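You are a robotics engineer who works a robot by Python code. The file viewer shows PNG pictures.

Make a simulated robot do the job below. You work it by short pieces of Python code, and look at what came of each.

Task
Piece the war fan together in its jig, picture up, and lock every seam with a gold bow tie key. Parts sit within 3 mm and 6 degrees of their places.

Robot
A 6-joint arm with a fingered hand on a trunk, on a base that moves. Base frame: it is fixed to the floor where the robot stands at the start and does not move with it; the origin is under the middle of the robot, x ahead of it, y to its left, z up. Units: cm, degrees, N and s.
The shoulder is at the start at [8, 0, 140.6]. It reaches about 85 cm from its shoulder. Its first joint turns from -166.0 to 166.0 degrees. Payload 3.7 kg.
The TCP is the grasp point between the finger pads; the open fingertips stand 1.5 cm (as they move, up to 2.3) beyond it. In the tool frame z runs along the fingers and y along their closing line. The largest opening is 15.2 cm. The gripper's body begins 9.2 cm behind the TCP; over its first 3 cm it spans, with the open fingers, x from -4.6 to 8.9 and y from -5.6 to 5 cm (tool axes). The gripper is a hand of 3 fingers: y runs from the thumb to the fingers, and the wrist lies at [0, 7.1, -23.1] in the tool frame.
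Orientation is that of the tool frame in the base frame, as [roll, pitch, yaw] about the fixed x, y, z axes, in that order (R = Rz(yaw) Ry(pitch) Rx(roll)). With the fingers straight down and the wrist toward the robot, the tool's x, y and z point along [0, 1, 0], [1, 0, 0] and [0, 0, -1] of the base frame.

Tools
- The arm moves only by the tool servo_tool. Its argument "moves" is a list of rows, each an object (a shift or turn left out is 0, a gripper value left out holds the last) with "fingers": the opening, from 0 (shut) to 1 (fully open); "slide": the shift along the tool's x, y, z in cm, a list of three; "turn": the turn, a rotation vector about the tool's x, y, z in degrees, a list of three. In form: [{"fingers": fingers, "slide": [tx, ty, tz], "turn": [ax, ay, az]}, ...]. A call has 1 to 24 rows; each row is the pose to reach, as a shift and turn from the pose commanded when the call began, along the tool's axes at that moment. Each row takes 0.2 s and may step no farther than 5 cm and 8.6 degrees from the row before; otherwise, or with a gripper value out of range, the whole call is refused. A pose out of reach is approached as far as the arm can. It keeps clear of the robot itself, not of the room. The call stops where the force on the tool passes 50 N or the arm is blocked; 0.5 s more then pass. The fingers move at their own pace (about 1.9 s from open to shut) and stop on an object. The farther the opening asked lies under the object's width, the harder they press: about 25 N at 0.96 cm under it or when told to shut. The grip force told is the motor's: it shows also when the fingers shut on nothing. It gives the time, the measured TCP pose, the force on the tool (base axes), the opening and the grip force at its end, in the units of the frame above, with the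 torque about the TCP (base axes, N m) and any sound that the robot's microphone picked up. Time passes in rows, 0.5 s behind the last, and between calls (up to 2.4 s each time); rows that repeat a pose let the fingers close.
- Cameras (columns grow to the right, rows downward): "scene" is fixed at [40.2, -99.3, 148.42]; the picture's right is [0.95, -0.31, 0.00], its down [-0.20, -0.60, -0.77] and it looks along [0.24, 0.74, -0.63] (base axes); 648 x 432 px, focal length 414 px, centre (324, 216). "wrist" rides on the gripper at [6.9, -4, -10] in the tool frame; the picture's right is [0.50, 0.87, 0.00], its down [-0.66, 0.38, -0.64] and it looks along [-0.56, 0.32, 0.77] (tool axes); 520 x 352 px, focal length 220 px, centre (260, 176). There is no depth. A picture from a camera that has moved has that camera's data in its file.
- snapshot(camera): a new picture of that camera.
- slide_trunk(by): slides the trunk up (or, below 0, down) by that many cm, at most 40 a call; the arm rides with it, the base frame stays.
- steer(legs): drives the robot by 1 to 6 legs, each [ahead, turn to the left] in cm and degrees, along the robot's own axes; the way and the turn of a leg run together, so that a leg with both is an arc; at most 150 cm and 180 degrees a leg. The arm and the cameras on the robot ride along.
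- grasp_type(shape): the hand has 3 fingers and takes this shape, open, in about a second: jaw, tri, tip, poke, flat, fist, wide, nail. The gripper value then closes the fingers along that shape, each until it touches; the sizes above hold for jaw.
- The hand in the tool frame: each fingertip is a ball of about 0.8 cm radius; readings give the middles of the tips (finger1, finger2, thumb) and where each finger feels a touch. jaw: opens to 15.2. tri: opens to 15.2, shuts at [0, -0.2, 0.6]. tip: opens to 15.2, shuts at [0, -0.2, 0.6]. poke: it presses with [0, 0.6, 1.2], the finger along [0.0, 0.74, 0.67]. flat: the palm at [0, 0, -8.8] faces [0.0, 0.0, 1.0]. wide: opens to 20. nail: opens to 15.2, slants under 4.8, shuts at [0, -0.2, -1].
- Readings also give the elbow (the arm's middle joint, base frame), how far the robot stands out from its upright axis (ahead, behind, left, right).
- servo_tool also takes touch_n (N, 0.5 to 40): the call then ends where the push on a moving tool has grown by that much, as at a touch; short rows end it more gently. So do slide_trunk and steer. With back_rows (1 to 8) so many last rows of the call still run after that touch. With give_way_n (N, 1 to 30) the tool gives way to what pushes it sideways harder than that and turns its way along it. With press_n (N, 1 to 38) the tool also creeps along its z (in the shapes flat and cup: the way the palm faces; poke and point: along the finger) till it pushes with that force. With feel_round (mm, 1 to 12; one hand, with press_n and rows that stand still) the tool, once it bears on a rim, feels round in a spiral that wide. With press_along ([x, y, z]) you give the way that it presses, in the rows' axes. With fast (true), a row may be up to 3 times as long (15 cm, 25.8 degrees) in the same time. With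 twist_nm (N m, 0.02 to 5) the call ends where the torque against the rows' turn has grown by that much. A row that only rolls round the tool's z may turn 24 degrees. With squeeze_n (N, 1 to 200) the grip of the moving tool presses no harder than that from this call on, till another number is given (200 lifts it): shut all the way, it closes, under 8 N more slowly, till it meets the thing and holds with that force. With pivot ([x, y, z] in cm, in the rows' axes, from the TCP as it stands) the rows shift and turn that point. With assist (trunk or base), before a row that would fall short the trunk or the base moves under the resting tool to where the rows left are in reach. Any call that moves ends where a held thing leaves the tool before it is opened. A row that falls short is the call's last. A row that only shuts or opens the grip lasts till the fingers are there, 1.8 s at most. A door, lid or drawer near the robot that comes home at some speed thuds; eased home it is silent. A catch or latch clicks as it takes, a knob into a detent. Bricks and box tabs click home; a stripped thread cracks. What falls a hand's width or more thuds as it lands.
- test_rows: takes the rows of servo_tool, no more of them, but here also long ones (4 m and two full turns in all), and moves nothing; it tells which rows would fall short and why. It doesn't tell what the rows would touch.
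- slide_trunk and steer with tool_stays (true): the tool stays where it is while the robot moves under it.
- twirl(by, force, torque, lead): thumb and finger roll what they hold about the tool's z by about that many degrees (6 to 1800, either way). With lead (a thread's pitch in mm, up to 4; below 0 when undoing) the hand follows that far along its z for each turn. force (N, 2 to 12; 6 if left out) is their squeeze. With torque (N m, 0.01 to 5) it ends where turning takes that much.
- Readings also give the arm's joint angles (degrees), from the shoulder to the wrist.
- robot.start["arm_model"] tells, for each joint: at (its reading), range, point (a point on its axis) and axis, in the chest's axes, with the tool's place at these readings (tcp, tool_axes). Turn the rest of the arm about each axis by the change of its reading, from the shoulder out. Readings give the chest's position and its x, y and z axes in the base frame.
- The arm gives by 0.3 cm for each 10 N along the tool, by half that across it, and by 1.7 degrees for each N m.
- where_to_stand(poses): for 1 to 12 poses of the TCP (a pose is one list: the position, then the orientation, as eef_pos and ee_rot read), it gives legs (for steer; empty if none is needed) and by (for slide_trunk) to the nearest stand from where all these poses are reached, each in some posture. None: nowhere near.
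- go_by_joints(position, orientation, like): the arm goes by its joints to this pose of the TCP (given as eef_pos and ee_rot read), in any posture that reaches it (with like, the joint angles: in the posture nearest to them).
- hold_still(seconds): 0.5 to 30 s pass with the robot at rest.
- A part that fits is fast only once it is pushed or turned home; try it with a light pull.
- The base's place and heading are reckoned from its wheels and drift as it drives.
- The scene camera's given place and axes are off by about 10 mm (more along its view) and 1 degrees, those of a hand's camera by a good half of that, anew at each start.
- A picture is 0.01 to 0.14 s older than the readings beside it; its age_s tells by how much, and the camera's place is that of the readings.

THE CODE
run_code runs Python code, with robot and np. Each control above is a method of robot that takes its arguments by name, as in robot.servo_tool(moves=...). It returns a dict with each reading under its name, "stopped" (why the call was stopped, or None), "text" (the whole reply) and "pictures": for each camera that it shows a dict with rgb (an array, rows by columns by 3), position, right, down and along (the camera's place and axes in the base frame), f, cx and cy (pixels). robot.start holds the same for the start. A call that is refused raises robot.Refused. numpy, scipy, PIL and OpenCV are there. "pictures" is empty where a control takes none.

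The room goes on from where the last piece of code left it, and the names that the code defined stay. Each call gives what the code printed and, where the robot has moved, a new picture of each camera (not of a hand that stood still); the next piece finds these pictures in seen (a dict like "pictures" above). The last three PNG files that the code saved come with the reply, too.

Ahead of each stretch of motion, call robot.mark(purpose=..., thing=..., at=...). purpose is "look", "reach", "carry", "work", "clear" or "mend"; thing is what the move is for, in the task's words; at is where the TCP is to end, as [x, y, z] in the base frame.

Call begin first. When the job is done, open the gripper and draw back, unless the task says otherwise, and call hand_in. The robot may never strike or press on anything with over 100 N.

Request:
begin()

```text
The code runs in /workdir/runs/start0.
time: 0.0
eef_pos: [34.94, -40.21, 92.3]
ee_rot: [180.0, 0.0, 90.0]
wrist_force: [0.1, 0.4, 0.5]
torque: [0.03, 0.01, -0.02]
gripper_width: 15.16
grip_force: 0.1
shape: jaw
fingertips: [[7.25, 4.17, 0.59], [-7.31, 4.16, 0.53], [0.02, -8.37, 0.61]]
joint angles: [49.8, 44.4, 0.0, 45.9, -32.7, -114.8, -57.2]
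elbow: [25.2, -20.2, 118.8]
trunk travel left (down, up): [-76.7, 7.3]
robot x, y, heading: [-0.16, -0.11, -0.2]
stands out: [48.1, 26.8, 30.4, 48.7]
chest position: [-0.11, -0.09, 140.72]
chest axes: [[1.0, 0.0, 0.0], [0.0, 1.0, 0.0001], [0.0, -0.0001, 1.0]]
at 0 s; pictures: scene, wrist
```

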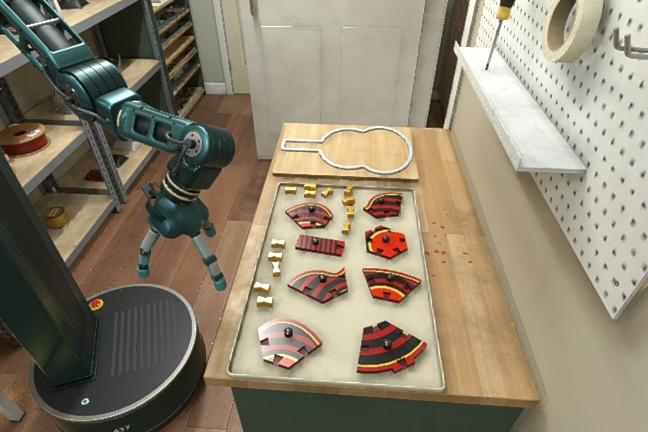

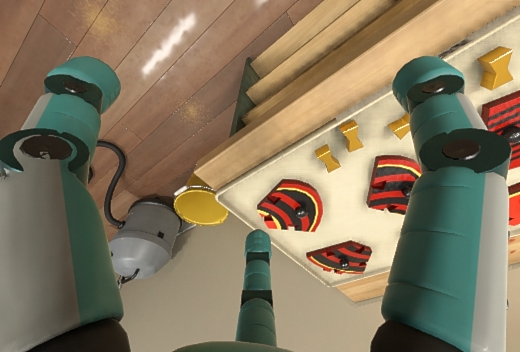

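```python
from PIL import Image
import numpy as np, cv2
print(robot.start.keys())
for k,v in robot.start.items():
    if k not in('pictures','text'): print(k,v)
for c,p in robot.start['pictures'].items():
    print(c,{k:v for k,v in p.items() if k!='rgb'})
s=robot.start['pictures']['scene']['rgb']
Image.fromarray(s[110:400,200:470]).resize((1080,1160),Image.LANCZOS).save('s0.png')
Image.fromarray(robot.start['pictures']['wrist']['rgb']).resize((1560,1056),Image.LANCZOS).save('w0.png')
```

```text
dict_keys(['stopped', 'text', 'time', 'eef_pos', 'ee_rot', 'wrist_force', 'torque', 'gripper_width', 'grip_force', 'shape', 'fingertips', 'joint angles', 'elbow', 'trunk travel left (down, up)', 'robot x, y, heading', 'stands out', 'chest position', 'chest axes', 'pictures', 'arm_model'])
stopped None
time 0.0
eef_pos [34.94, -40.21, 92.3]
ee_rot [180.0, 0.0, 90.0]
wrist_force [0.1, 0.4, 0.5]
torque [0.03, 0.01, -0.02]
gripper_width 15.16
grip_force 0.1
shape jaw
fingertips [[7.25, 4.17, 0.59], [-7.31, 4.16, 0.53], [0.02, -8.37, 0.61]]
joint angles [49.8, 44.4, 0.0, 45.9, -32.7, -114.8, -57.2]
elbow [25.2, -20.2, 118.8]
trunk travel left (down, up) [-76.7, 7.3]
robot x, y, heading [-0.16, -0.11, -0.2]
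stands out [48.1, 26.8, 30.4, 48.7]
chest position [-0.11, -0.09, 140.72]
chest axes [[1.0, 0.0, 0.0], [0.0, 1.0, 0.0001], [0.0, -0.0001, 1.0]]
arm_model {'at': [49.76, 44.4, 0.0, 45.91, -32.72, -114.78, -57.23], 'range': [[-164.0, 164.0], [-66.0, 124.0], [0.0, 0.0], [2.0, 147.0], [-164.0, 164.0], [-115.0, 55.0], [-172.0, 172.0]], 'point': [[8.0, 0.02, 9.83], [8.0, 0.02, 0.01], [12.63, -5.45, -7.31], [25.04, -20.12, -21.93], [30.46, -26.53, -25.39], [41.96, -40.11, -25.29], [37.46, -40.12, -30.65]], 'axis': [[0.0, -0.0001, -1.0], [-0.7634, -0.646, 0.0001], [0.0, 0.0, 0.0], [-0.7634, -0.646, 0.0001], [0.646, -0.7634, 0.0054], [-0.6441, -0.5412, 0.5406], [-0.6428, -0.0002, -0.7661]], 'slides': [False, False, False, False, False, False, False], 'tcp': [34.89, -40.12, -48.35], 'tool_axes': [[0.0, 1.0, -0.0003], [1.0, 0.0, 0.0], [0.0, -0.0003, -1.0]]}
scene {'position': array([ 40.2 , -99.3 , 148.42]), 'right': array([ 0.9504, -0.3111,  0.    ]), 'down': array([-0.1968, -0.6011, -0.7746]), 'along': array([ 0.241 ,  0.7361, -0.6325]), 'f': 414.1, 'cx': 324.0, 'cy': 216.0, 'age_s': 0.028}
wrist {'position': array([ 30.99, -33.13, 102.25]), 'right': array([0.866 , 0.5   , 0.0009]), 'down': array([ 0.3821, -0.663 ,  0.6438]), 'along': array([ 0.3225, -0.5572, -0.7652]), 'f': 219.5, 'cx': 260.0, 'cy': 176.0, 'age_s': 0.034}
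at 0 s; pictures: s0.png, w0.png
```

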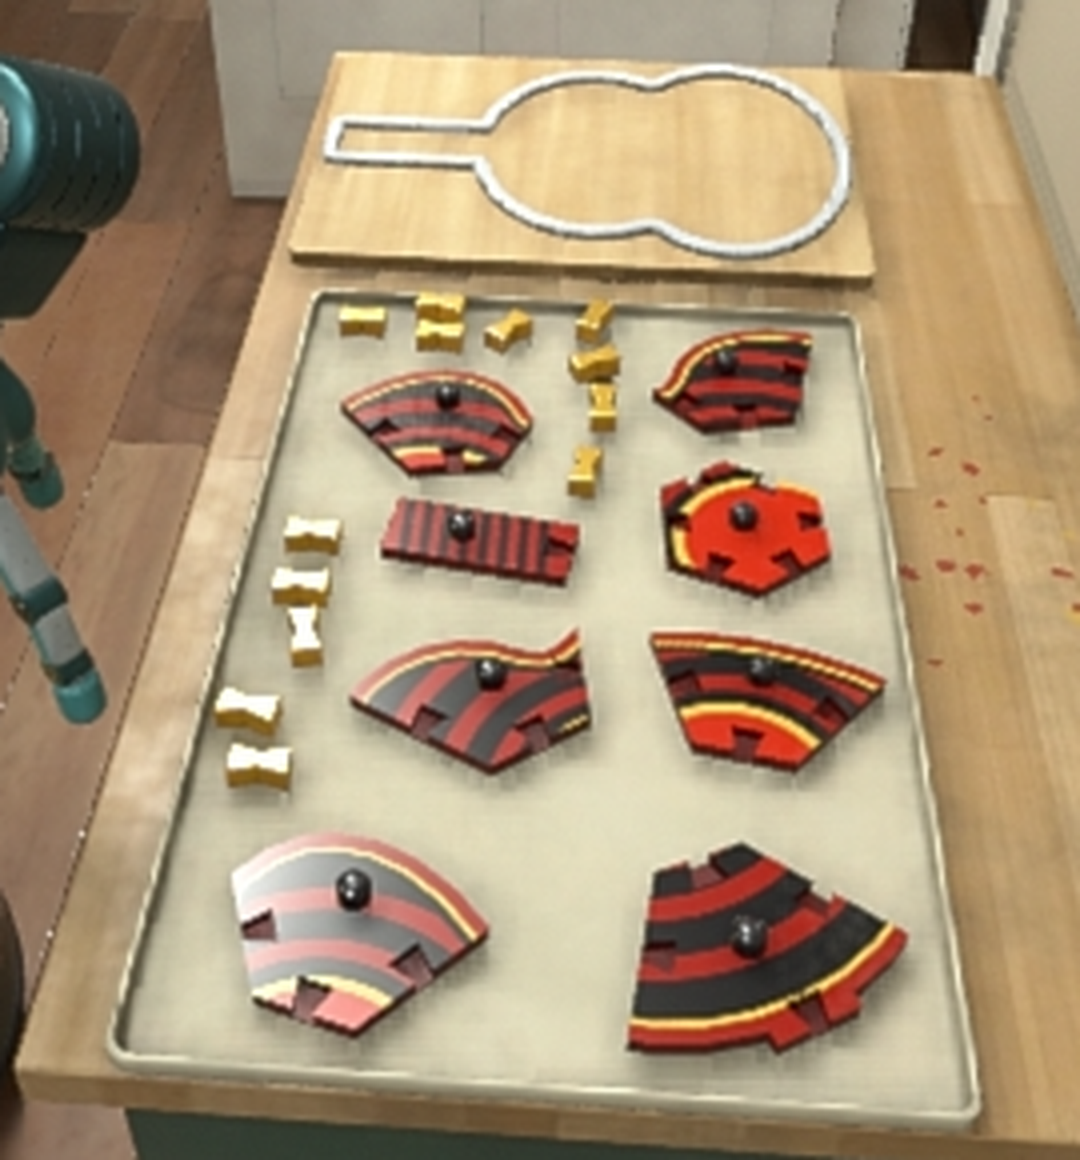

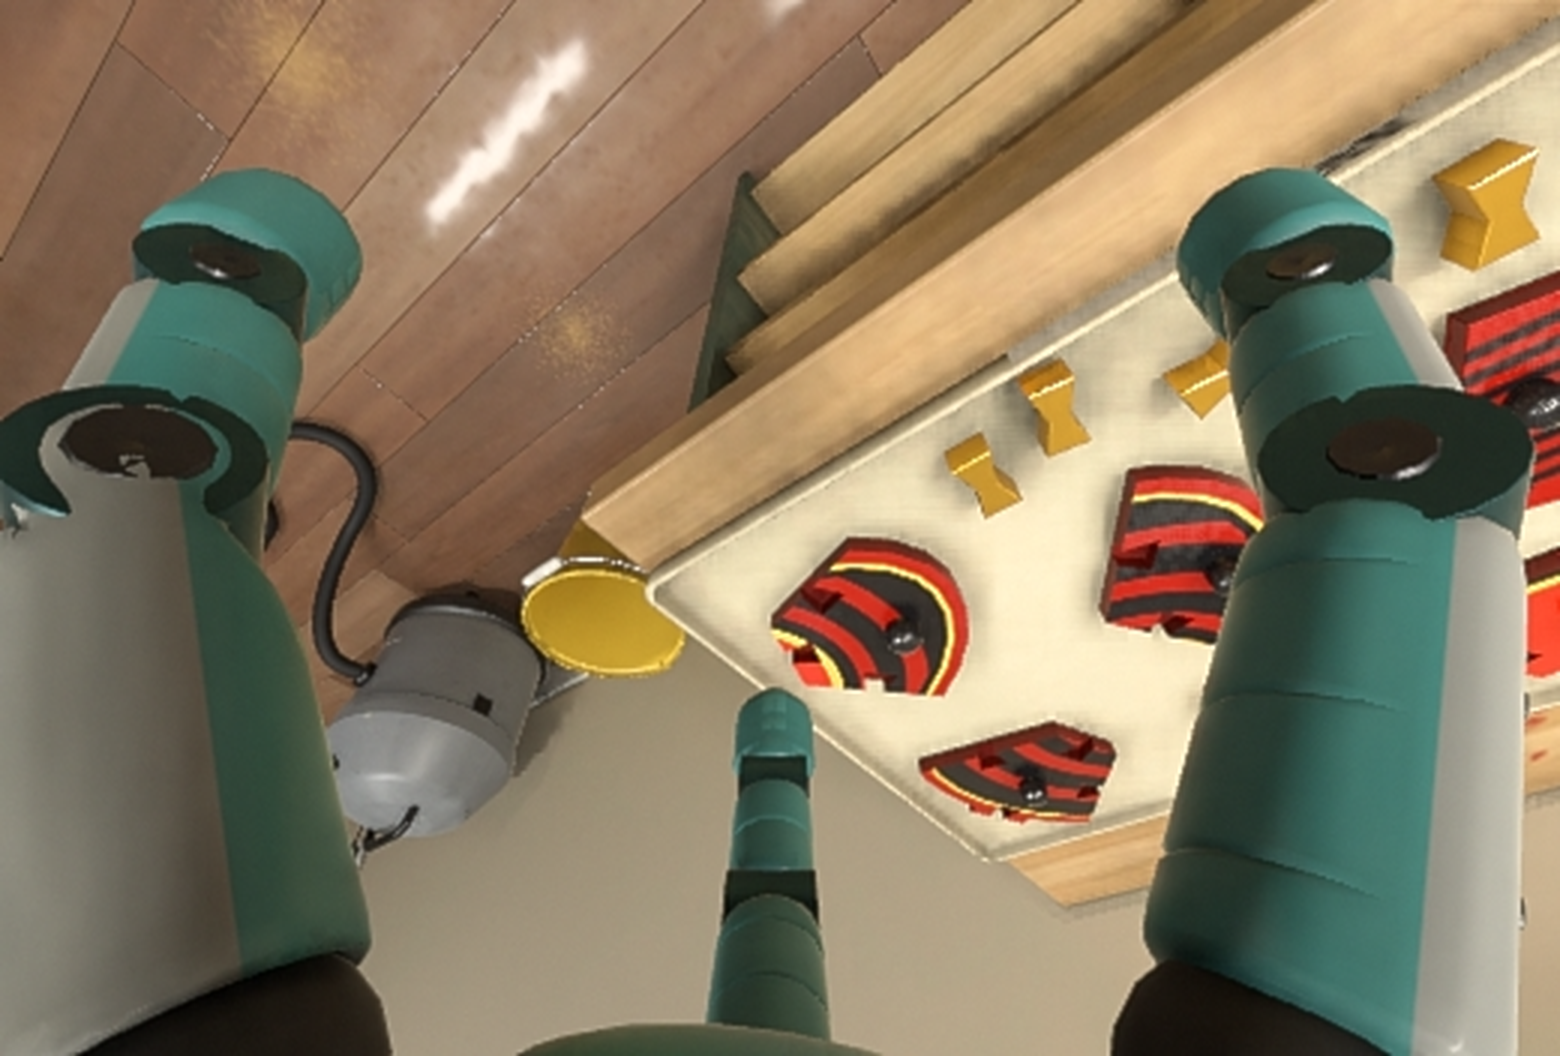

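```python
S0=robot.start['pictures']['scene']; W0=robot.start['pictures']['wrist']
def ray(c,u,v):
    d=np.array(c['along'])+np.array(c['right'])*(u-c['cx'])/c['f']+np.array(c['down'])*(v-c['cy'])/c['f']
    return np.array(c['position'],float),d/np.linalg.norm(d)
def tri(obs):
    A=np.zeros((3,3));b=np.zeros(3)
    for c,u,v in obs:
        o,d=ray(c,u,v);M=np.eye(3)-np.outer(d,d);A+=M;b+=M@o
    p=np.linalg.solve(A,b)
    return p,[np.linalg.norm(np.cross(p-ray(c,u,v)[0],ray(c,u,v)[1])) for c,u,v in obs]
def hit(c,u,v,z):
    o,d=ray(c,u,v);return o+d*(z-o[2])/d[2]
def proj(c,P):
    P=np.asarray(P,float)-np.array(c['position'])
    z=P@np.array(c['along'])
    return np.stack([c['cx']+c['f']*(P@np.array(c['right']))/z,c['cy']+c['f']*(P@np.array(c['down']))/z],-1)
def ortho(c,z,x0,x1,y0,y1,s=20,interp=cv2.INTER_CUBIC):
    # picture: right=+x, up=+y
    xs=x0+(np.arange(int(round((x1-x0)*s)))+.5)/s; ys=y1-(np.arange(int(round((y1-y0)*s)))+.5)/s
    X,Y=np.meshgrid(xs,ys);uv=proj(c,np.stack([X,Y,np.full_like(X,z)],-1)).astype(np.float32)
    return cv2.remap(c['rgb'],uv[...,0]-.5,uv[...,1]-.5,interp)
for n,(a,b) in dict(traycorner=((115,1055),(650,592)),table=((20,1070),(582,517)),knob1=((353,888),(903,637)),knob2=((750,935),(1032,790)),traycorner2=((975,1115),(988,860)),key=((259,758),(985,478)),key2=((250,705),(1055,405)),key3=((312,530),(1495,205))).items():
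    print(n,tri([(S0,a[0]/4+200,a[1]/4+110),(W0,b[0]/3,b[1]/3)]))
```

```text
traycorner (array([ 36.67336978, -56.32161574,  79.66995271]), [np.float64(0.379707563770434), np.float64(0.37970756377043113)])
table (array([ 32.36834309, -54.81796993,  78.14049634]), [np.float64(0.3563931269551151), np.float64(0.3563931269551307)])
knob1 (array([ 48.62967703, -51.84082948,  80.78142795]), [np.float64(0.18289545601507015), np.float64(0.18289545601507912)])
knob2 (array([ 65.58472422, -60.11160574,  80.45799083]), [np.float64(0.04508531310135773), np.float64(0.04508531310133622)])
traycorner2 (array([ 71.46047212, -70.81154373,  79.62170229]), [np.float64(0.036445443178244705), np.float64(0.036445443178264654)])
key (array([ 45.89574331, -42.50662021,  80.5679313 ]), [np.float64(0.08744864135366945), np.float64(0.08744864135367338)])
key2 (array([ 46.12936507, -38.68484468,  80.36747506]), [np.float64(0.00999896690241126), np.float64(0.009998966902400206)])
key3 (array([ 52.30817129, -26.93838841,  80.92662107]), [np.float64(0.07299868318077896), np.float64(0.07299868318078336)])
at 0 s; pictures: none, as the robot has not moved
```

```python
from PIL import ImageDraw
def grid(img,x0,x1,y0,y1,s,step=5):
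    im=Image.fromarray(img);d=ImageDraw.Draw(im)
    for x in np.arange(np.ceil(x0/step)*step,x1,step):
        d.line([((x-x0)*s,0),((x-x0)*s,8)],fill=(0,0,255));d.text(((x-x0)*s+2,8),'%g'%x,fill=(0,0,255))
        for y in np.arange(np.ceil(y0/step)*step,y1,step):
            u,v=(x-x0)*s,(y1-y)*s;d.line([(u-3,v),(u+3,v)],fill=(0,160,255));d.line([(u,v-3),(u,v+3)],fill=(0,160,255))
    for y in np.arange(np.ceil(y0/step)*step,y1,step):
        d.text((2,(y1-y)*s),'%g'%y,fill=(0,0,255))
    return im
grid(ortho(S0,79.6,25,115,-80,35,12),25,115,-80,35,12).save('o.png')
```

```text
at 0 s; pictures: o.png
```

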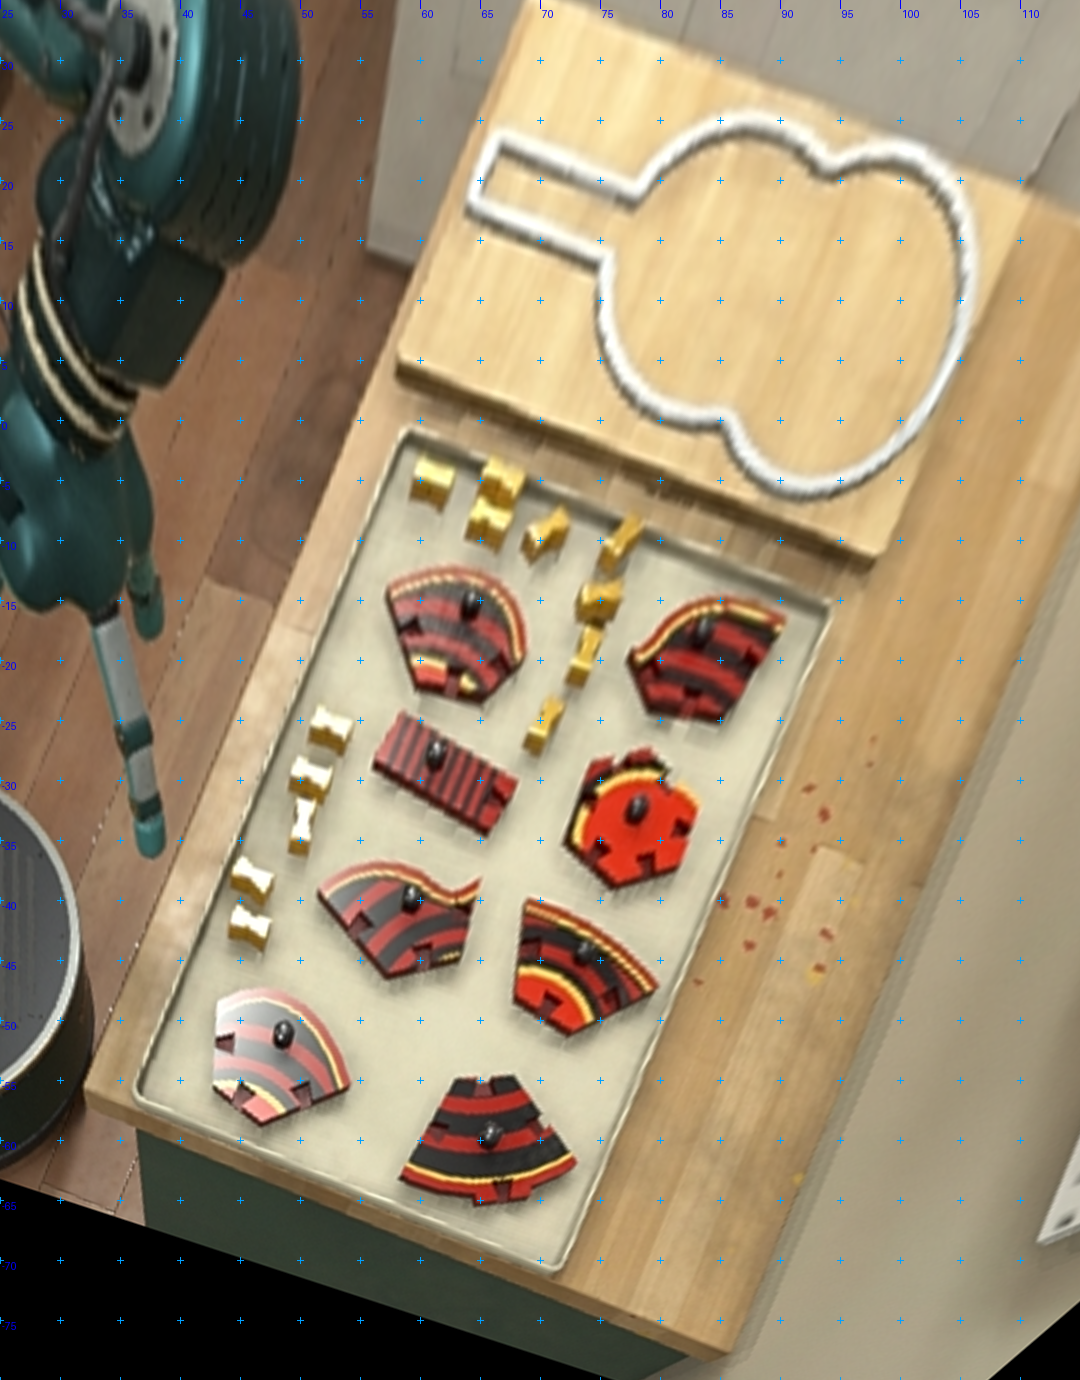

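```python
from scipy.spatial.transform import Rotation as Rot
from scipy.optimize import least_squares
Image.fromarray(S0['rgb'][230:432,0:300]).resize((1200,808),Image.LANCZOS).save('s1.png')
grid(ortho(S0,25,-50,70,-60,60,8),-50,70,-60,60,8,10).save('o.png')
for n,uv in dict(tl=(20/4+200,1070/4+110),tr=(540,402),far_r=(449,128),edge=(256,215),edge2=(273,175),cabl=(232,387),cabl2=(240,431)).items():
    print(n,hit(S0,*uv,78.3))
print(robot.where_to_stand(poses=[[65.6,-60.1,81,180,0,-110],[97,7,82,180,0,-110],[87,17,82,180,0,-110],[46,-42,81,180,0,-110]]))
```

```text
tl [ 32.03186819 -54.95371194  78.3       ]
tr [ 86.56965945 -77.56993015  78.3       ]
far_r [125.57894412  16.08499623  78.3       ]
edge [ 49.69662427 -11.61097257  78.3       ]
edge2 [58.29562441  5.90764315 78.3       ]
cabl [ 36.41436311 -58.28996614  78.3       ]
cabl2 [ 36.54267666 -66.28795623  78.3       ]
{'stopped': None, 'text': 'legs: None\nby: None', 'legs': None, 'by': None, 'pictures': {}}
at 0 s; pictures: scene, wrist, s1.png, o.png
```

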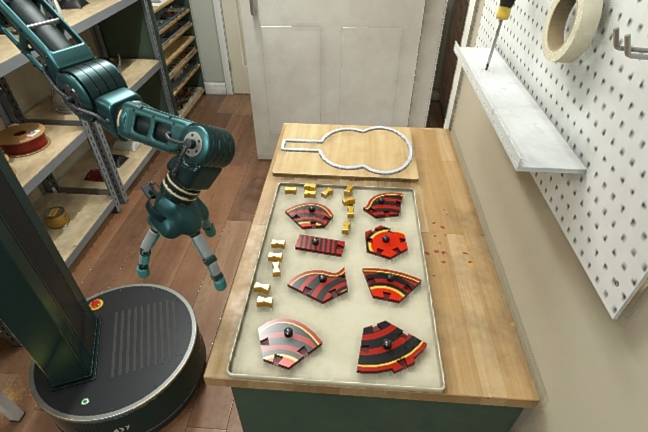

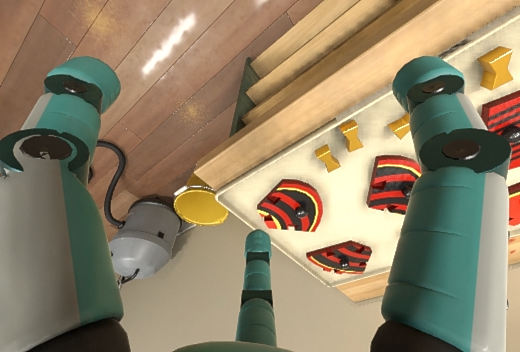

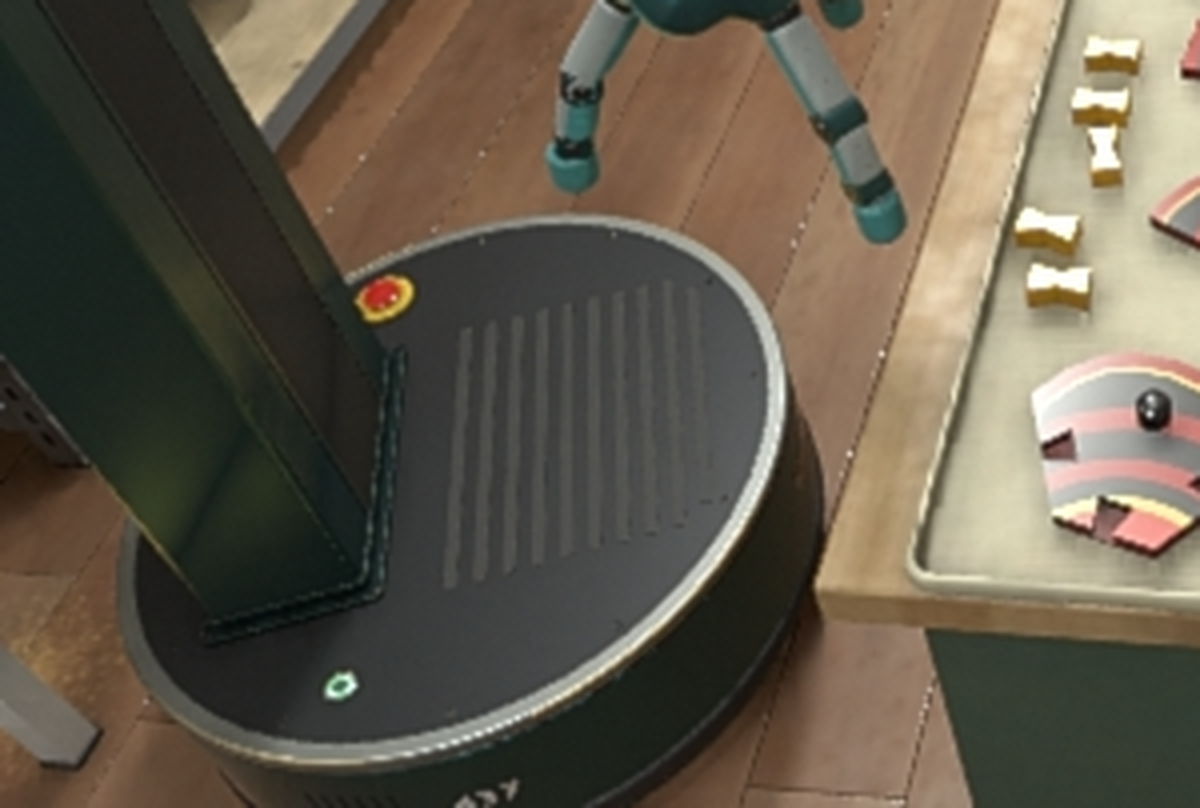

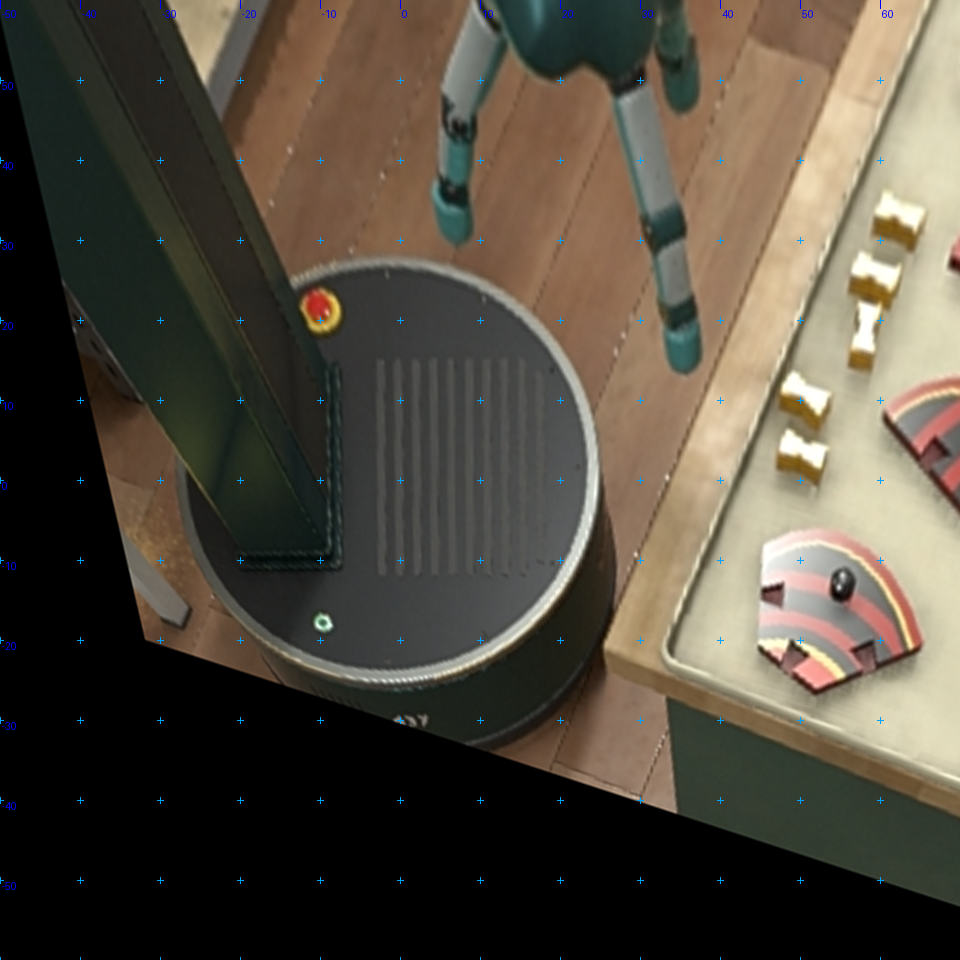

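```python
th=np.radians(-22.5);U=np.array([np.cos(th),np.sin(th),0]);V=np.array([-np.sin(th),np.cos(th),0])
def uv(p): return np.round([p[0]*U[0]+p[1]*U[1],p[0]*V[0]+p[1]*V[1],p[2]],1)
print('cab floor corner',uv(hit(W0,748/3,172/3,0)))
print('cab scene',[uv(hit(S0,232,387,z)) for z in (76,74,72,70)],[uv(hit(S0,240,431,z)) for z in (66,62,58,54)])
for px in [(755,195),(740,280),(728,355),(690,408),(965,0),(1120,0),(1300,0)]:
    print(px,[uv(hit(W0,px[0]/3,px[1]/3,z)) for z in (0,10,25,40,55)])
print('table edge',uv(hit(W0,582/3,517/3,78.3)),uv(hit(W0,1380/3,0,78.3)))
am=robot.start['arm_model'];IDX=[0,1,3,4,5,6]
Q0=np.array(am['at'])[IDX];AX=np.array(am['axis'])[IDX];AX/=np.linalg.norm(AX,axis=1)[:,None];PT=np.array(am['point'])[IDX];RNG=np.array(am['range'])[IDX]
TCP0=np.array(am['tcp']);RT0=np.array(am['tool_axes']).T
def fk(q,all=False):
    R=np.eye(3);t=np.zeros(3);pts=[]
    for i in range(6):
        Ri=Rot.from_rotvec(AX[i]*np.radians(q[i]-Q0[i])).as_matrix()
        pts.append(R@PT[i]+t)
        t=R@(PT[i]-Ri@PT[i])+t;R=R@Ri
    if all: return R@TCP0+t,R@RT0,pts
    return R@TCP0+t,R@RT0
def Rdown(yaw): return Rot.from_euler('xyz',[180,0,yaw],degrees=True).as_matrix()
WR=RT0.T@(PT[4]-TCP0);print(WR)
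print(np.linalg.norm(PT[2]-PT[1]),np.linalg.norm(PT[4]-PT[2]))
for n,p in dict(A=(64.1,-15.4),B=(83.5,-17.5),C=(61.3,-27.8),D=(78,-32.3),E=(59.2,-39.7),F=(73.7,-44.2),G=(48.5,-51),H=(65.8,-59.6)).items():
    print(n,uv(hit(S0,*proj(S0,[*p,79.6]),81)))
for p in [(66,20),(80,16),(90,10),(98,8),(97,17),(87,19),(82,5),(93,0)]: print(uv(hit(S0,*proj(S0,[*p,79.6]),80.5)))
```

```text
cab floor corner [ 55.4 -35.1   0. ]
cab scene [array([ 55.3, -38.7,  76. ]), array([ 54.8, -37.7,  74. ]), array([ 54.2, -36.6,  72. ]), array([ 53.7, -35.6,  70. ])] [array([ 56.3, -42.2,  66. ]), array([ 55.4, -40.5,  62. ]), array([ 54.5, -38.8,  58. ]), array([ 53.6, -37.2,  54. ])]
(755, 195) [array([ 58.3, -36.2,   0. ]), array([ 56.6, -34.5,  10. ]), array([ 54.1, -31.9,  25. ]), array([ 51.7, -29.3,  40. ]), array([ 49.2, -26.8,  55. ])]
(740, 280) [array([ 66.2, -45.5,   0. ]), array([ 63.8, -42.9,  10. ]), array([ 60.1, -39. ,  25. ]), array([ 56.5, -35.1,  40. ]), array([ 52.8, -31.1,  55. ])]
(728, 355) [array([ 74.5, -55. ,   0. ]), array([ 71.3, -51.5,  10. ]), array([ 66.4, -46.2,  25. ]), array([ 61.5, -40.8,  40. ]), array([ 56.7, -35.5,  55. ])]
(690, 408) [array([ 78.1, -66.8,   0. ]), array([ 74.5, -62.1,  10. ]), array([ 69.1, -55.1,  25. ]), array([ 63.7, -48. ,  40. ]), array([ 58.3, -41. ,  55. ])]
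(965, 0) [array([56.9, -2.4,  0. ]), array([55.4, -4. , 10. ]), array([53.1, -6.4, 25. ]), array([50.8, -8.8, 40. ]), array([ 48.5, -11.2,  55. ])]
(1120, 0) [array([68.4, 12.6,  0. ]), array([65.7,  9.5, 10. ]), array([61.8,  4.9, 25. ]), array([57.8,  0.3, 40. ]), array([53.8, -4.3, 55. ])]
(1300, 0) [array([81.7, 29.9,  0. ]), array([77.7, 25.1, 10. ]), array([71.8, 18. , 25. ]), array([65.9, 10.9, 40. ]), array([60. ,  3.7, 55. ])]
table edge [ 51.1 -37.9  78.3] [52.1 -5.6 78.3]
[ 3.0820000e-03  7.0700000e+00 -2.3060003e+01]
34.312458378845434 26.404092485824993
A [65.3  8.5 81. ]
B [83.7 13.9 81. ]
C [67.4 -3.7 81. ]
D [84.2 -1.6 81. ]
E [ 70.  -15.3  81. ]
F [ 84.8 -13.9  81. ]
G [ 64.5 -29.5  81. ]
H [ 83.4 -30.8  81. ]
[53.6 42.2 80.5]
[67.9 43.8 80.5]
[79.3 42.1 80.5]
[87.3 43.3 80.5]
[83.  51.1 80.5]
[73.1 49.2 80.5]
[73.9 34.5 80.5]
[85.8 34.1 80.5]
at 0 s; pictures: none, as the robot has not moved
```

```python
def rot(a,deg):
    a=np.asarray(a,float);t=np.radians(deg);K=np.array([[0,-a[2],a[1]],[a[2],0,-a[0]],[-a[1],a[0],0]])
    return np.eye(3)+np.sin(t)*K+(1-np.cos(t))*K@K
L1=np.linalg.norm(PT[2]-PT[1]);L2=np.linalg.norm(PT[4]-PT[2])
def elev(v): return np.degrees(np.arctan2(v[2],np.hypot(v[0],v[1])))
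E1=elev(PT[2]-PT[1]);E2=elev(PT[4]-PT[2]);AZ0=np.degrees(np.arctan2(PT[4][1]-PT[1][1],PT[4][0]-PT[1][0]))
def wrap(a): return (a+180)%360-180
def sang(a,b,n):
    a=a-n*(a@n);b=b-n*(b@n);return np.degrees(np.arctan2(np.cross(a,b)@n,a@b))
def ik(p,R):
    # p in chest frame; J6 negative branch
    w=p+R@WR-PT[1];r=np.hypot(w[0],w[1]);D=np.linalg.norm(w)
    if D>L1+L2: return None,D
    q1=Q0[0]-wrap(np.degrees(np.arctan2(w[1],w[0]))-AZ0)
    a=np.degrees(np.arccos(np.clip((L1*L1+D*D-L2*L2)/(2*L1*D),-1,1)));b=np.degrees(np.arccos(np.clip((L2*L2+D*D-L1*L1)/(2*L2*D),-1,1)))
    e=elev(w);q2=Q0[1]+(e-a-E1);q3=Q0[2]+(a+b)-(E2-E1)
    R3=rot(AX[0],q1-Q0[0])@rot(AX[1],q2-Q0[1])@rot(AX[2],q3-Q0[2])
    Rw=R3.T@R@RT0.T
    t=Rw@AX[5];ang=np.degrees(np.arccos(np.clip(t@AX[3],-1,1)));q5=-ang
    R5=rot(AX[4],q5-Q0[4]);q4=wrap(Q0[3]+sang(R5@AX[5],t,AX[3]))
    R6=(rot(AX[3],q4-Q0[3])@R5).T@Rw;q6=wrap(Q0[5]+sang(AX[4],R6@AX[4],AX[5]))
    return np.array([q1,q2,q3,q4,q5,q6]),D
print(ik(TCP0,RT0),Q0)
def Rpsi(psi): return Rdown(psi-90)
for h in (25,30,35,40,45,50,55,60):
    row=[]
    for d in (30,38,46,52,56,60,62,64,66):
        ok=[]
        for ph in range(0,181,5):
            q,D=ik(PT[1]+np.array([d,0,-h]),Rpsi(ph))
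            if q is not None and D<60.2 and np.all(q>RNG[:,0]+2) and np.all(q<RNG[:,1]-2): ok.append(ph)
        row.append('%3d:%8s'%(d,'%d-%d'%(ok[0],ok[-1]) if ok else '-'))
    print(h,' '.join(row))
for ph in (0,45,90,135,170,-170): print(ph,np.round(ik(PT[1]+np.array([45,0,-48]),Rpsi(ph))[0]))
```

```text
(array([  49.76      ,   44.39999835,   45.91000785,  -32.71999929,
       -114.78319525,  -57.23000412]), np.float64(58.341995122831804)) [  49.76   44.4    45.91  -32.72 -114.78  -57.23]
25  30:       -  38:       -  46:       -  52:   15-55  56:   15-75  60:   15-85  62:   15-70  64:   10-50  66:   10-30
30  30:       -  38:       -  46:   15-45  52:   15-70  56:   15-90  60:   15-80  62:   10-65  64:   10-50  66:   10-25
35  30:       -  38:   15-45  46:   15-65  52:   15-85  56:  15-110  60:   10-75  62:   10-60  64:   10-40  66:       -
40  30:   15-50  38:   15-65  46:   15-80  52:  10-100  56:  10-100  60:   10-65  62:   10-50  64:   10-25  66:       -
45  30:   10-70  38:   10-80  46:   10-95  52:  10-120  56:   10-85  60:   10-50  62:   10-30  64:       -  66:       -
50  30:   10-85  38:   10-90  46:  10-110  52:  10-100  56:   10-65  60:   10-25  62:       -  64:       -  66:       -
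55  30:   10-95  38:  10-110  46:  10-130  52:   10-75  56:   10-40  60:       -  62:       -  64:       -  66:       -
60  30:  10-115  38:  10-140  46:   10-95  52:   10-45  56:       -  60:       -  62:       -  64:       -  66:       -
0 [  0.  15.  98.   0. -73. 180.]
45 [  7.  19.  92.  31. -85. 132.]
90 [   9.   29.   76.   42. -107.   93.]
135 [   6.   38.   59.   30. -126.   51.]
170 [   1.   43.   50.    8. -132.   12.]
-170 [  -1.   43.   50.   -8. -132.  -12.]
at 0 s; pictures: none, as the robot has not moved
```

```python
def snap(cam,n=1):
    ps=[robot.snapshot(camera=cam)['pictures'][cam] for _ in range(n)]
    c=dict(ps[-1]);c['rgb']=np.clip(np.mean([p['rgb'].astype(np.float32) for p in ps],0)+.5,0,255).astype(np.uint8);c['all']=ps
    return c
SA=snap('scene',6)
print(np.std([p['rgb'].astype(float) for p in SA['all']],0).mean())
def to_uv(c):
    M=np.array([U,V,[0,0,1]]);d=dict(c)
    for k in('position','right','down','along'): d[k]=M@np.array(c[k])
    return d
SU=to_uv(SA)
grid(ortho(SU,79.6,54,94,-40,-4,30,cv2.INTER_LANCZOS4),54,94,-40,-4,30).save('a.png')
grid(ortho(SU,79.6,54,94,-10,28,30,cv2.INTER_LANCZOS4),54,94,-10,28,30).save('b.png')
grid(ortho(SU,80.3,50,95,25,62,26,cv2.INTER_LANCZOS4),50,95,25,62,26).save('c.png')
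```

```text
0.6730298196247957
at 0 s; pictures: a.png, b.png, c.png
```

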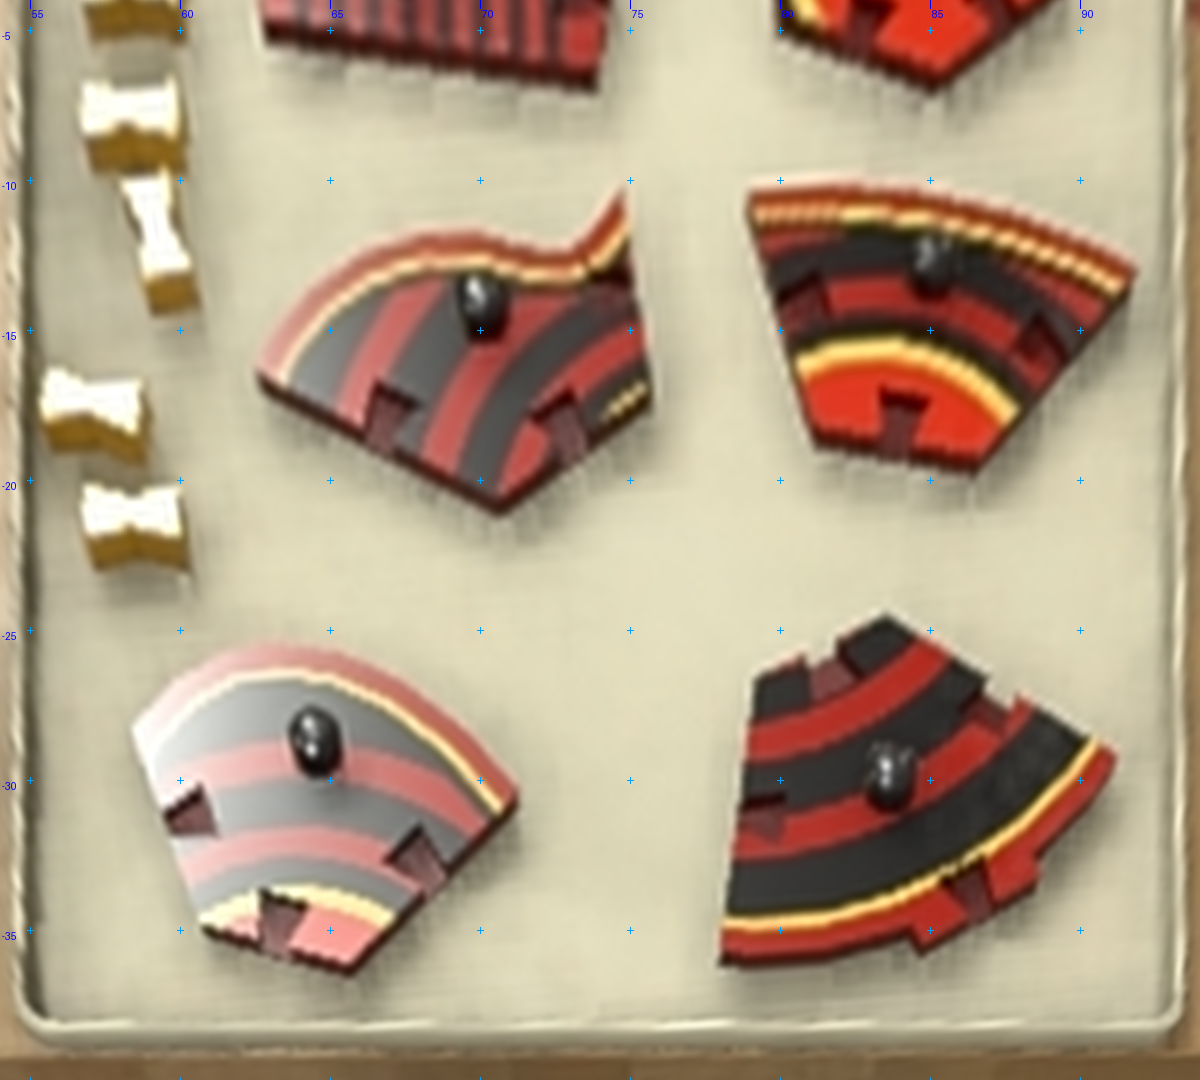

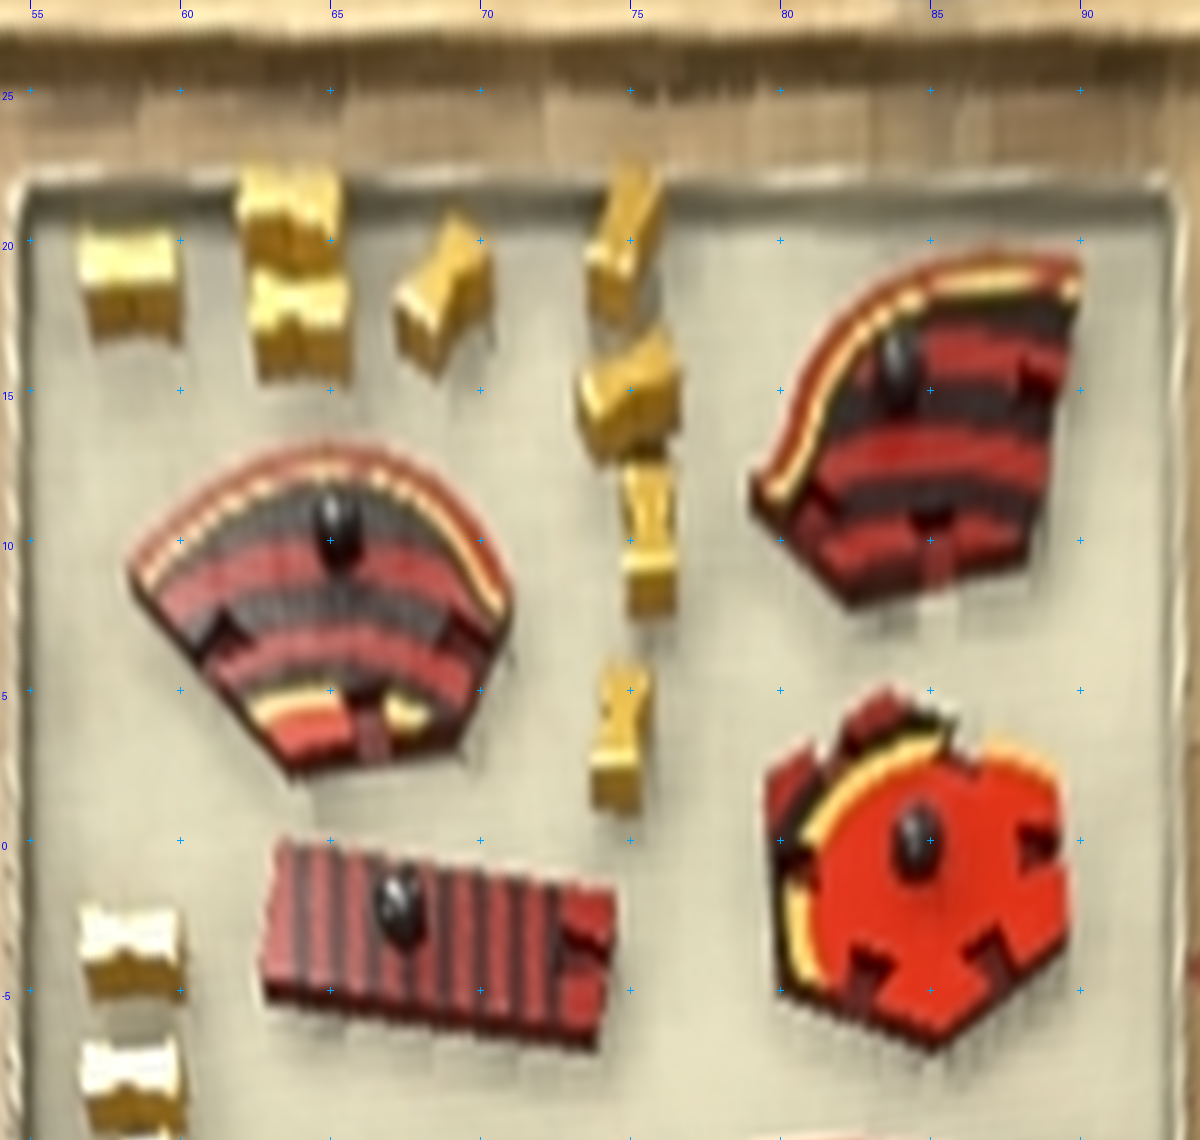

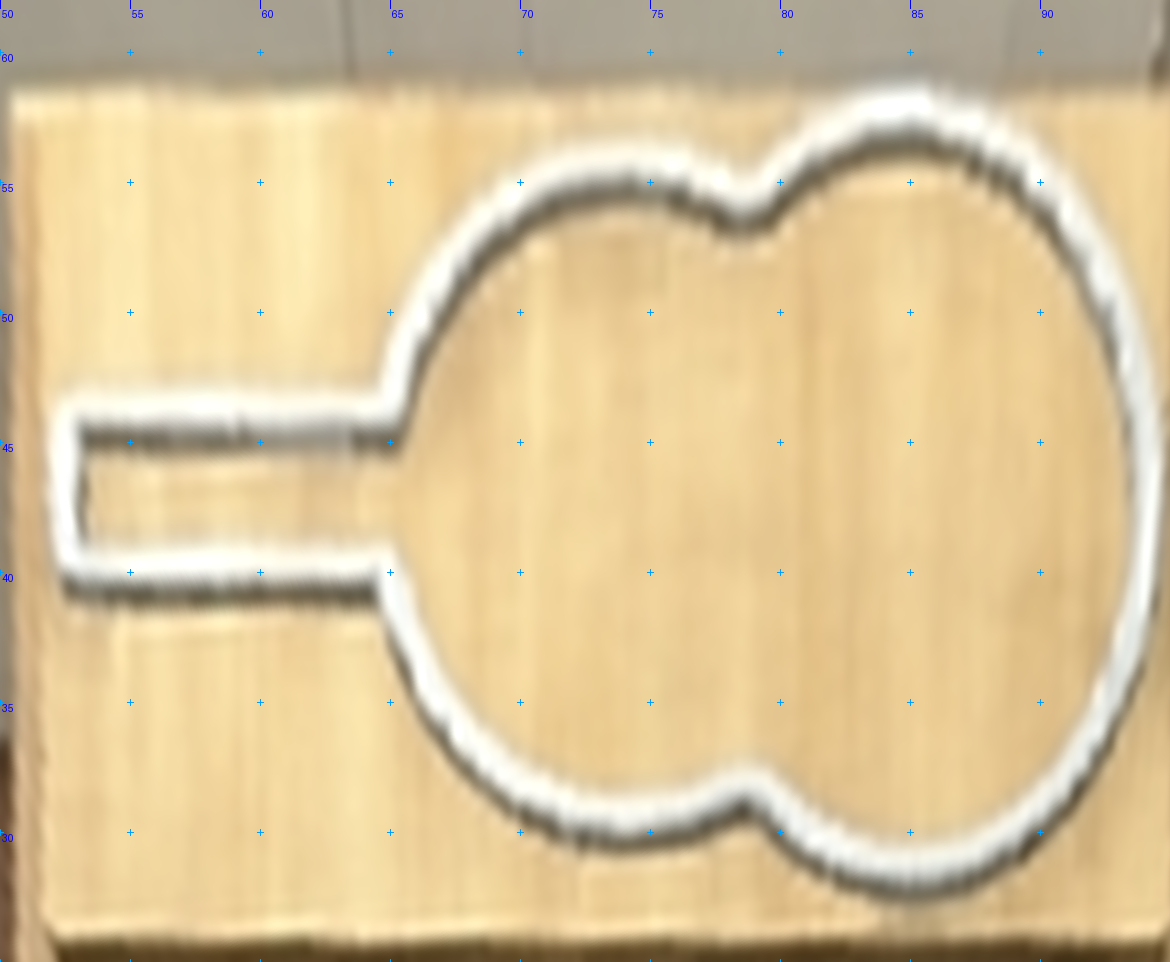

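```python
PL=dict(C=((67.4,-3.7),(58,43),8),H=((83.4,-30.8),(69.5,43),-120),E=((70,-15.3),(73.5,51),-8),G=((64.5,-29.5),(85,52),-21),F=((84.8,-13.9),(89,43),-80),A=((65.3,8.5),(85,34.5),-159.5),B=((83.7,13.9),(73.5,35.5),134),D=((84.2,-1.6),(79.5,43.3),50))
def marg(rel,R):
    # rel: TCP xy relative to shoulder; best margin over trunk height (deg; 1 cm reach = 4 deg)
    w=np.array([rel[0],rel[1],0])+R@WR;r=np.hypot(w[0],w[1]);best=(-99,None)
    hs=np.arange(24,67,1.0);wz=w[2]-hs;D=np.hypot(r,wz)
    Dc=np.minimum(D,L1+L2-1e-6)
    b=np.degrees(np.arccos((L2*L2+Dc*Dc-L1*L1)/(2*L2*Dc)));fe=np.radians(np.degrees(np.arctan2(wz,r))+b+7.6)
    az=np.array([w[0],w[1],0])/r;t=R@RT0.T@AX[5]
    f=np.cos(fe)[:,None]*az+np.sin(fe)[:,None]*np.array([0,0,1.])
    m=np.minimum(115-np.degrees(np.arccos(f@t)),(L1+L2-D)*4)
    i=np.argmax(m);q,_=ik(PT[1]+np.array([rel[0],rel[1],-hs[i]]),R)
    if q is None: return m[i],hs[i]
    return min(m[i],172-abs(q[5])),hs[i]
def best(n,s1,s2,tilts):
    p,q,dl=PL[n];res=[]
    for psi in range(-180,180,5):
        for tx,ty in tilts:
            R=Rpsi(psi)@Rot.from_rotvec(np.radians([tx,ty,0])).as_matrix()
            a=marg(np.array(p)-s1,R);b=marg(np.array(q)-s2,rot([0,0,1],dl)@R)
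            res.append((round(min(a[0],b[0]),1),psi,tx,ty,a[1],b[1]))
    return max(res)
for vs in (6,11,16,21):
    s=np.array([34.,vs]);print('vs',vs)
    for n in PL:
        out=[best(n,s,s,[(0,0)])]
        if out[0][0]<6:
            for T in (6,10):
                out.append(best(n,s,s,[(round(T*np.cos(a),1),round(T*np.sin(a),1)) for a in np.arange(0,6.28,np.pi/6)]))
        print(' ',n,[tuple(float(x) for x in o) for o in out])
```

```text
vs 6
  C [(34.4, 15.0, 0.0, 0.0, 60.0, 54.0)]
  H [(10.1, -95.0, 0.0, 0.0, 24.0, 47.0)]
  E [(24.5, 20.0, 0.0, 0.0, 57.0, 28.0)]
  G [(-3.6, 65.0, 0.0, 0.0, 53.0, 24.0), (4.7, 50.0, 6.0, 0.0, 52.0, 24.0), (10.1, 45.0, 8.7, -5.0, 50.0, 24.0)]
  F [(3.3, 90.0, 0.0, 0.0, 39.0, 24.0), (6.6, 70.0, 3.0, -5.2, 36.0, 24.0), (8.4, 60.0, 5.0, -8.7, 34.0, 24.0)]
  A [(16.8, -105.0, 0.0, 0.0, 66.0, 31.0)]
  B [(31.7, -45.0, 0.0, 0.0, 48.0, 49.0)]
  D [(26.2, 25.0, 0.0, 0.0, 47.0, 32.0)]
vs 11
  C [(38.1, 10.0, 0.0, 0.0, 59.0, 57.0)]
  H [(5.2, -75.0, 0.0, 0.0, 24.0, 51.0), (8.1, -95.0, 3.0, -5.2, 24.0, 49.0), (9.4, -105.0, -0.0, -10.0, 24.0, 48.0)]
  E [(30.7, 15.0, 0.0, 0.0, 54.0, 38.0)]
  G [(7.6, 45.0, 0.0, 0.0, 48.0, 24.0)]
  F [(7.4, 65.0, 0.0, 0.0, 35.0, 24.0)]
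  A [(19.9, -110.0, 0.0, 0.0, 66.0, 38.0)]
  B [(33.1, -45.0, 0.0, 0.0, 48.0, 53.0)]
  D [(30.8, 25.0, 0.0, 0.0, 46.0, 39.0)]
vs 16
  C [(39.7, 5.0, 0.0, 0.0, 58.0, 60.0)]
  H [(-1.1, -40.0, 0.0, 0.0, 24.0, 55.0), (2.9, -75.0, 5.2, -3.0, 24.0, 53.0), (3.8, -90.0, 5.0, -8.7, 24.0, 52.0)]
  E [(34.4, 10.0, 0.0, 0.0, 51.0, 44.0)]
  G [(15.3, 20.0, 0.0, 0.0, 40.0, 24.0)]
  F [(10.1, 45.0, 0.0, 0.0, 28.0, 24.0)]
  A [(22.2, -115.0, 0.0, 0.0, 66.0, 42.0)]
  B [(34.2, -50.0, 0.0, 0.0, 48.0, 55.0)]
  D [(33.6, 20.0, 0.0, 0.0, 43.0, 44.0)]
vs 21
  C [(38.7, 0.0, 0.0, 0.0, 56.0, 61.0)]
  H [(-15.2, -45.0, 0.0, 0.0, 24.0, 58.0), (-5.8, -45.0, 6.0, 0.0, 24.0, 55.0), (-1.0, -35.0, 8.7, 5.0, 24.0, 53.0)]
  E [(33.9, 0.0, 0.0, 0.0, 47.0, 49.0)]
  G [(18.4, 0.0, 0.0, 0.0, 30.0, 27.0)]
  F [(9.4, 25.0, 0.0, 0.0, 24.0, 26.0)]
  A [(22.9, -120.0, 0.0, 0.0, 65.0, 44.0)]
  B [(34.8, -55.0, 0.0, 0.0, 48.0, 57.0)]
  D [(31.7, 15.0, 0.0, 0.0, 40.0, 47.0)]
at 0 s; pictures: none, as the robot has not moved
```

```python
import pickle,time
LOG=[];VIEWS=[]
def brief(r):
    print('t',r['time'],'pos',r['eef_pos'],'rot',r['ee_rot'],'F',r['wrist_force'],'T',r['torque'],'w',r['gripper_width'],'gf',r['grip_force'],'stop',r['stopped'])
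    print('  tips',r['fingertips'],'q',r['joint angles'],'chest',r['chest position'])
def rec(r,tag=''):
    global LAST
    LAST=r;LOG.append((tag,{k:v for k,v in r.items() if k!='pictures'}));return r
def view(tag,n=2):
    c=snap('wrist',n);c['tag']=tag;c['read']=LOG[-1][1];c['poses']=[{k:v for k,v in p.items() if k!='rgb'} for p in c.pop('all')];c['i']=len(VIEWS);VIEWS.append(c);return c
robot.mark(purpose='reach',thing='handle piece of the war fan',at=[60.9,-29.2,81])
r=rec(robot.steer(legs=[[27.7,-6]]),'drive');print(r['text'])
c=view('stand',3)
Image.fromarray(c['rgb']).resize((1560,1056),Image.LANCZOS).save('w0.png')
print(c['poses'])
```

```text
time: 2.4
eef_pos: [58.09, -44.88, 92.3]
ee_rot: [-179.8, -0.1, 84.0]
wrist_force: [1.1, -0.5, 0.2]
torque: [-0.01, 0.02, -0.01]
gripper_width: 15.16
grip_force: 0.1
shape: jaw
fingertips: [[7.25, 4.17, 0.59], [-7.31, 4.16, 0.53], [0.02, -8.37, 0.61]]
joint angles: [49.8, 44.4, 0.0, 45.9, -32.7, -114.8, -57.2]
elbow: [50.22, -23.93, 118.61]
trunk travel left (down, up): [-76.7, 7.3]
robot x, y, heading: [27.45, -1.37, -6.0]
stands out: [48.2, 26.8, 30.4, 48.7]
chest position: [27.73, -1.32, 140.54]
chest axes: [[0.9945, -0.1044, -0.0014], [0.1044, 0.9945, 0.0002], [0.0014, -0.0003, 1.0]]
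[{'position': array([ 54.96, -37.62, 102.27]), 'right': array([0.9132, 0.4075, 0.0014]), 'down': array([ 0.3112, -0.6995,  0.6433]), 'along': array([ 0.2632, -0.587 , -0.7656]), 'f': 219.5, 'cx': 260.0, 'cy': 176.0, 'age_s': 0.02}, {'position': array([ 54.96, -37.62, 102.27]), 'right': array([0.9132, 0.4075, 0.0014]), 'down': array([ 0.3112, -0.6995,  0.6433]), 'along': array([ 0.2632, -0.587 , -0.7656]), 'f': 219.5, 'cx': 260.0, 'cy': 176.0, 'age_s': 0.02}, {'position': array([ 54.96, -37.62, 102.27]), 'right': array([0.9132, 0.4075, 0.0014]), 'down': array([ 0.3112, -0.6995,  0.6433]), 'along': array([ 0.2632, -0.587 , -0.7656]), 'f': 219.5, 'cx': 260.0, 'cy': 176.0, 'age_s': 0.02}]
at 2 s; pictures: scene, wrist, w0.png
```

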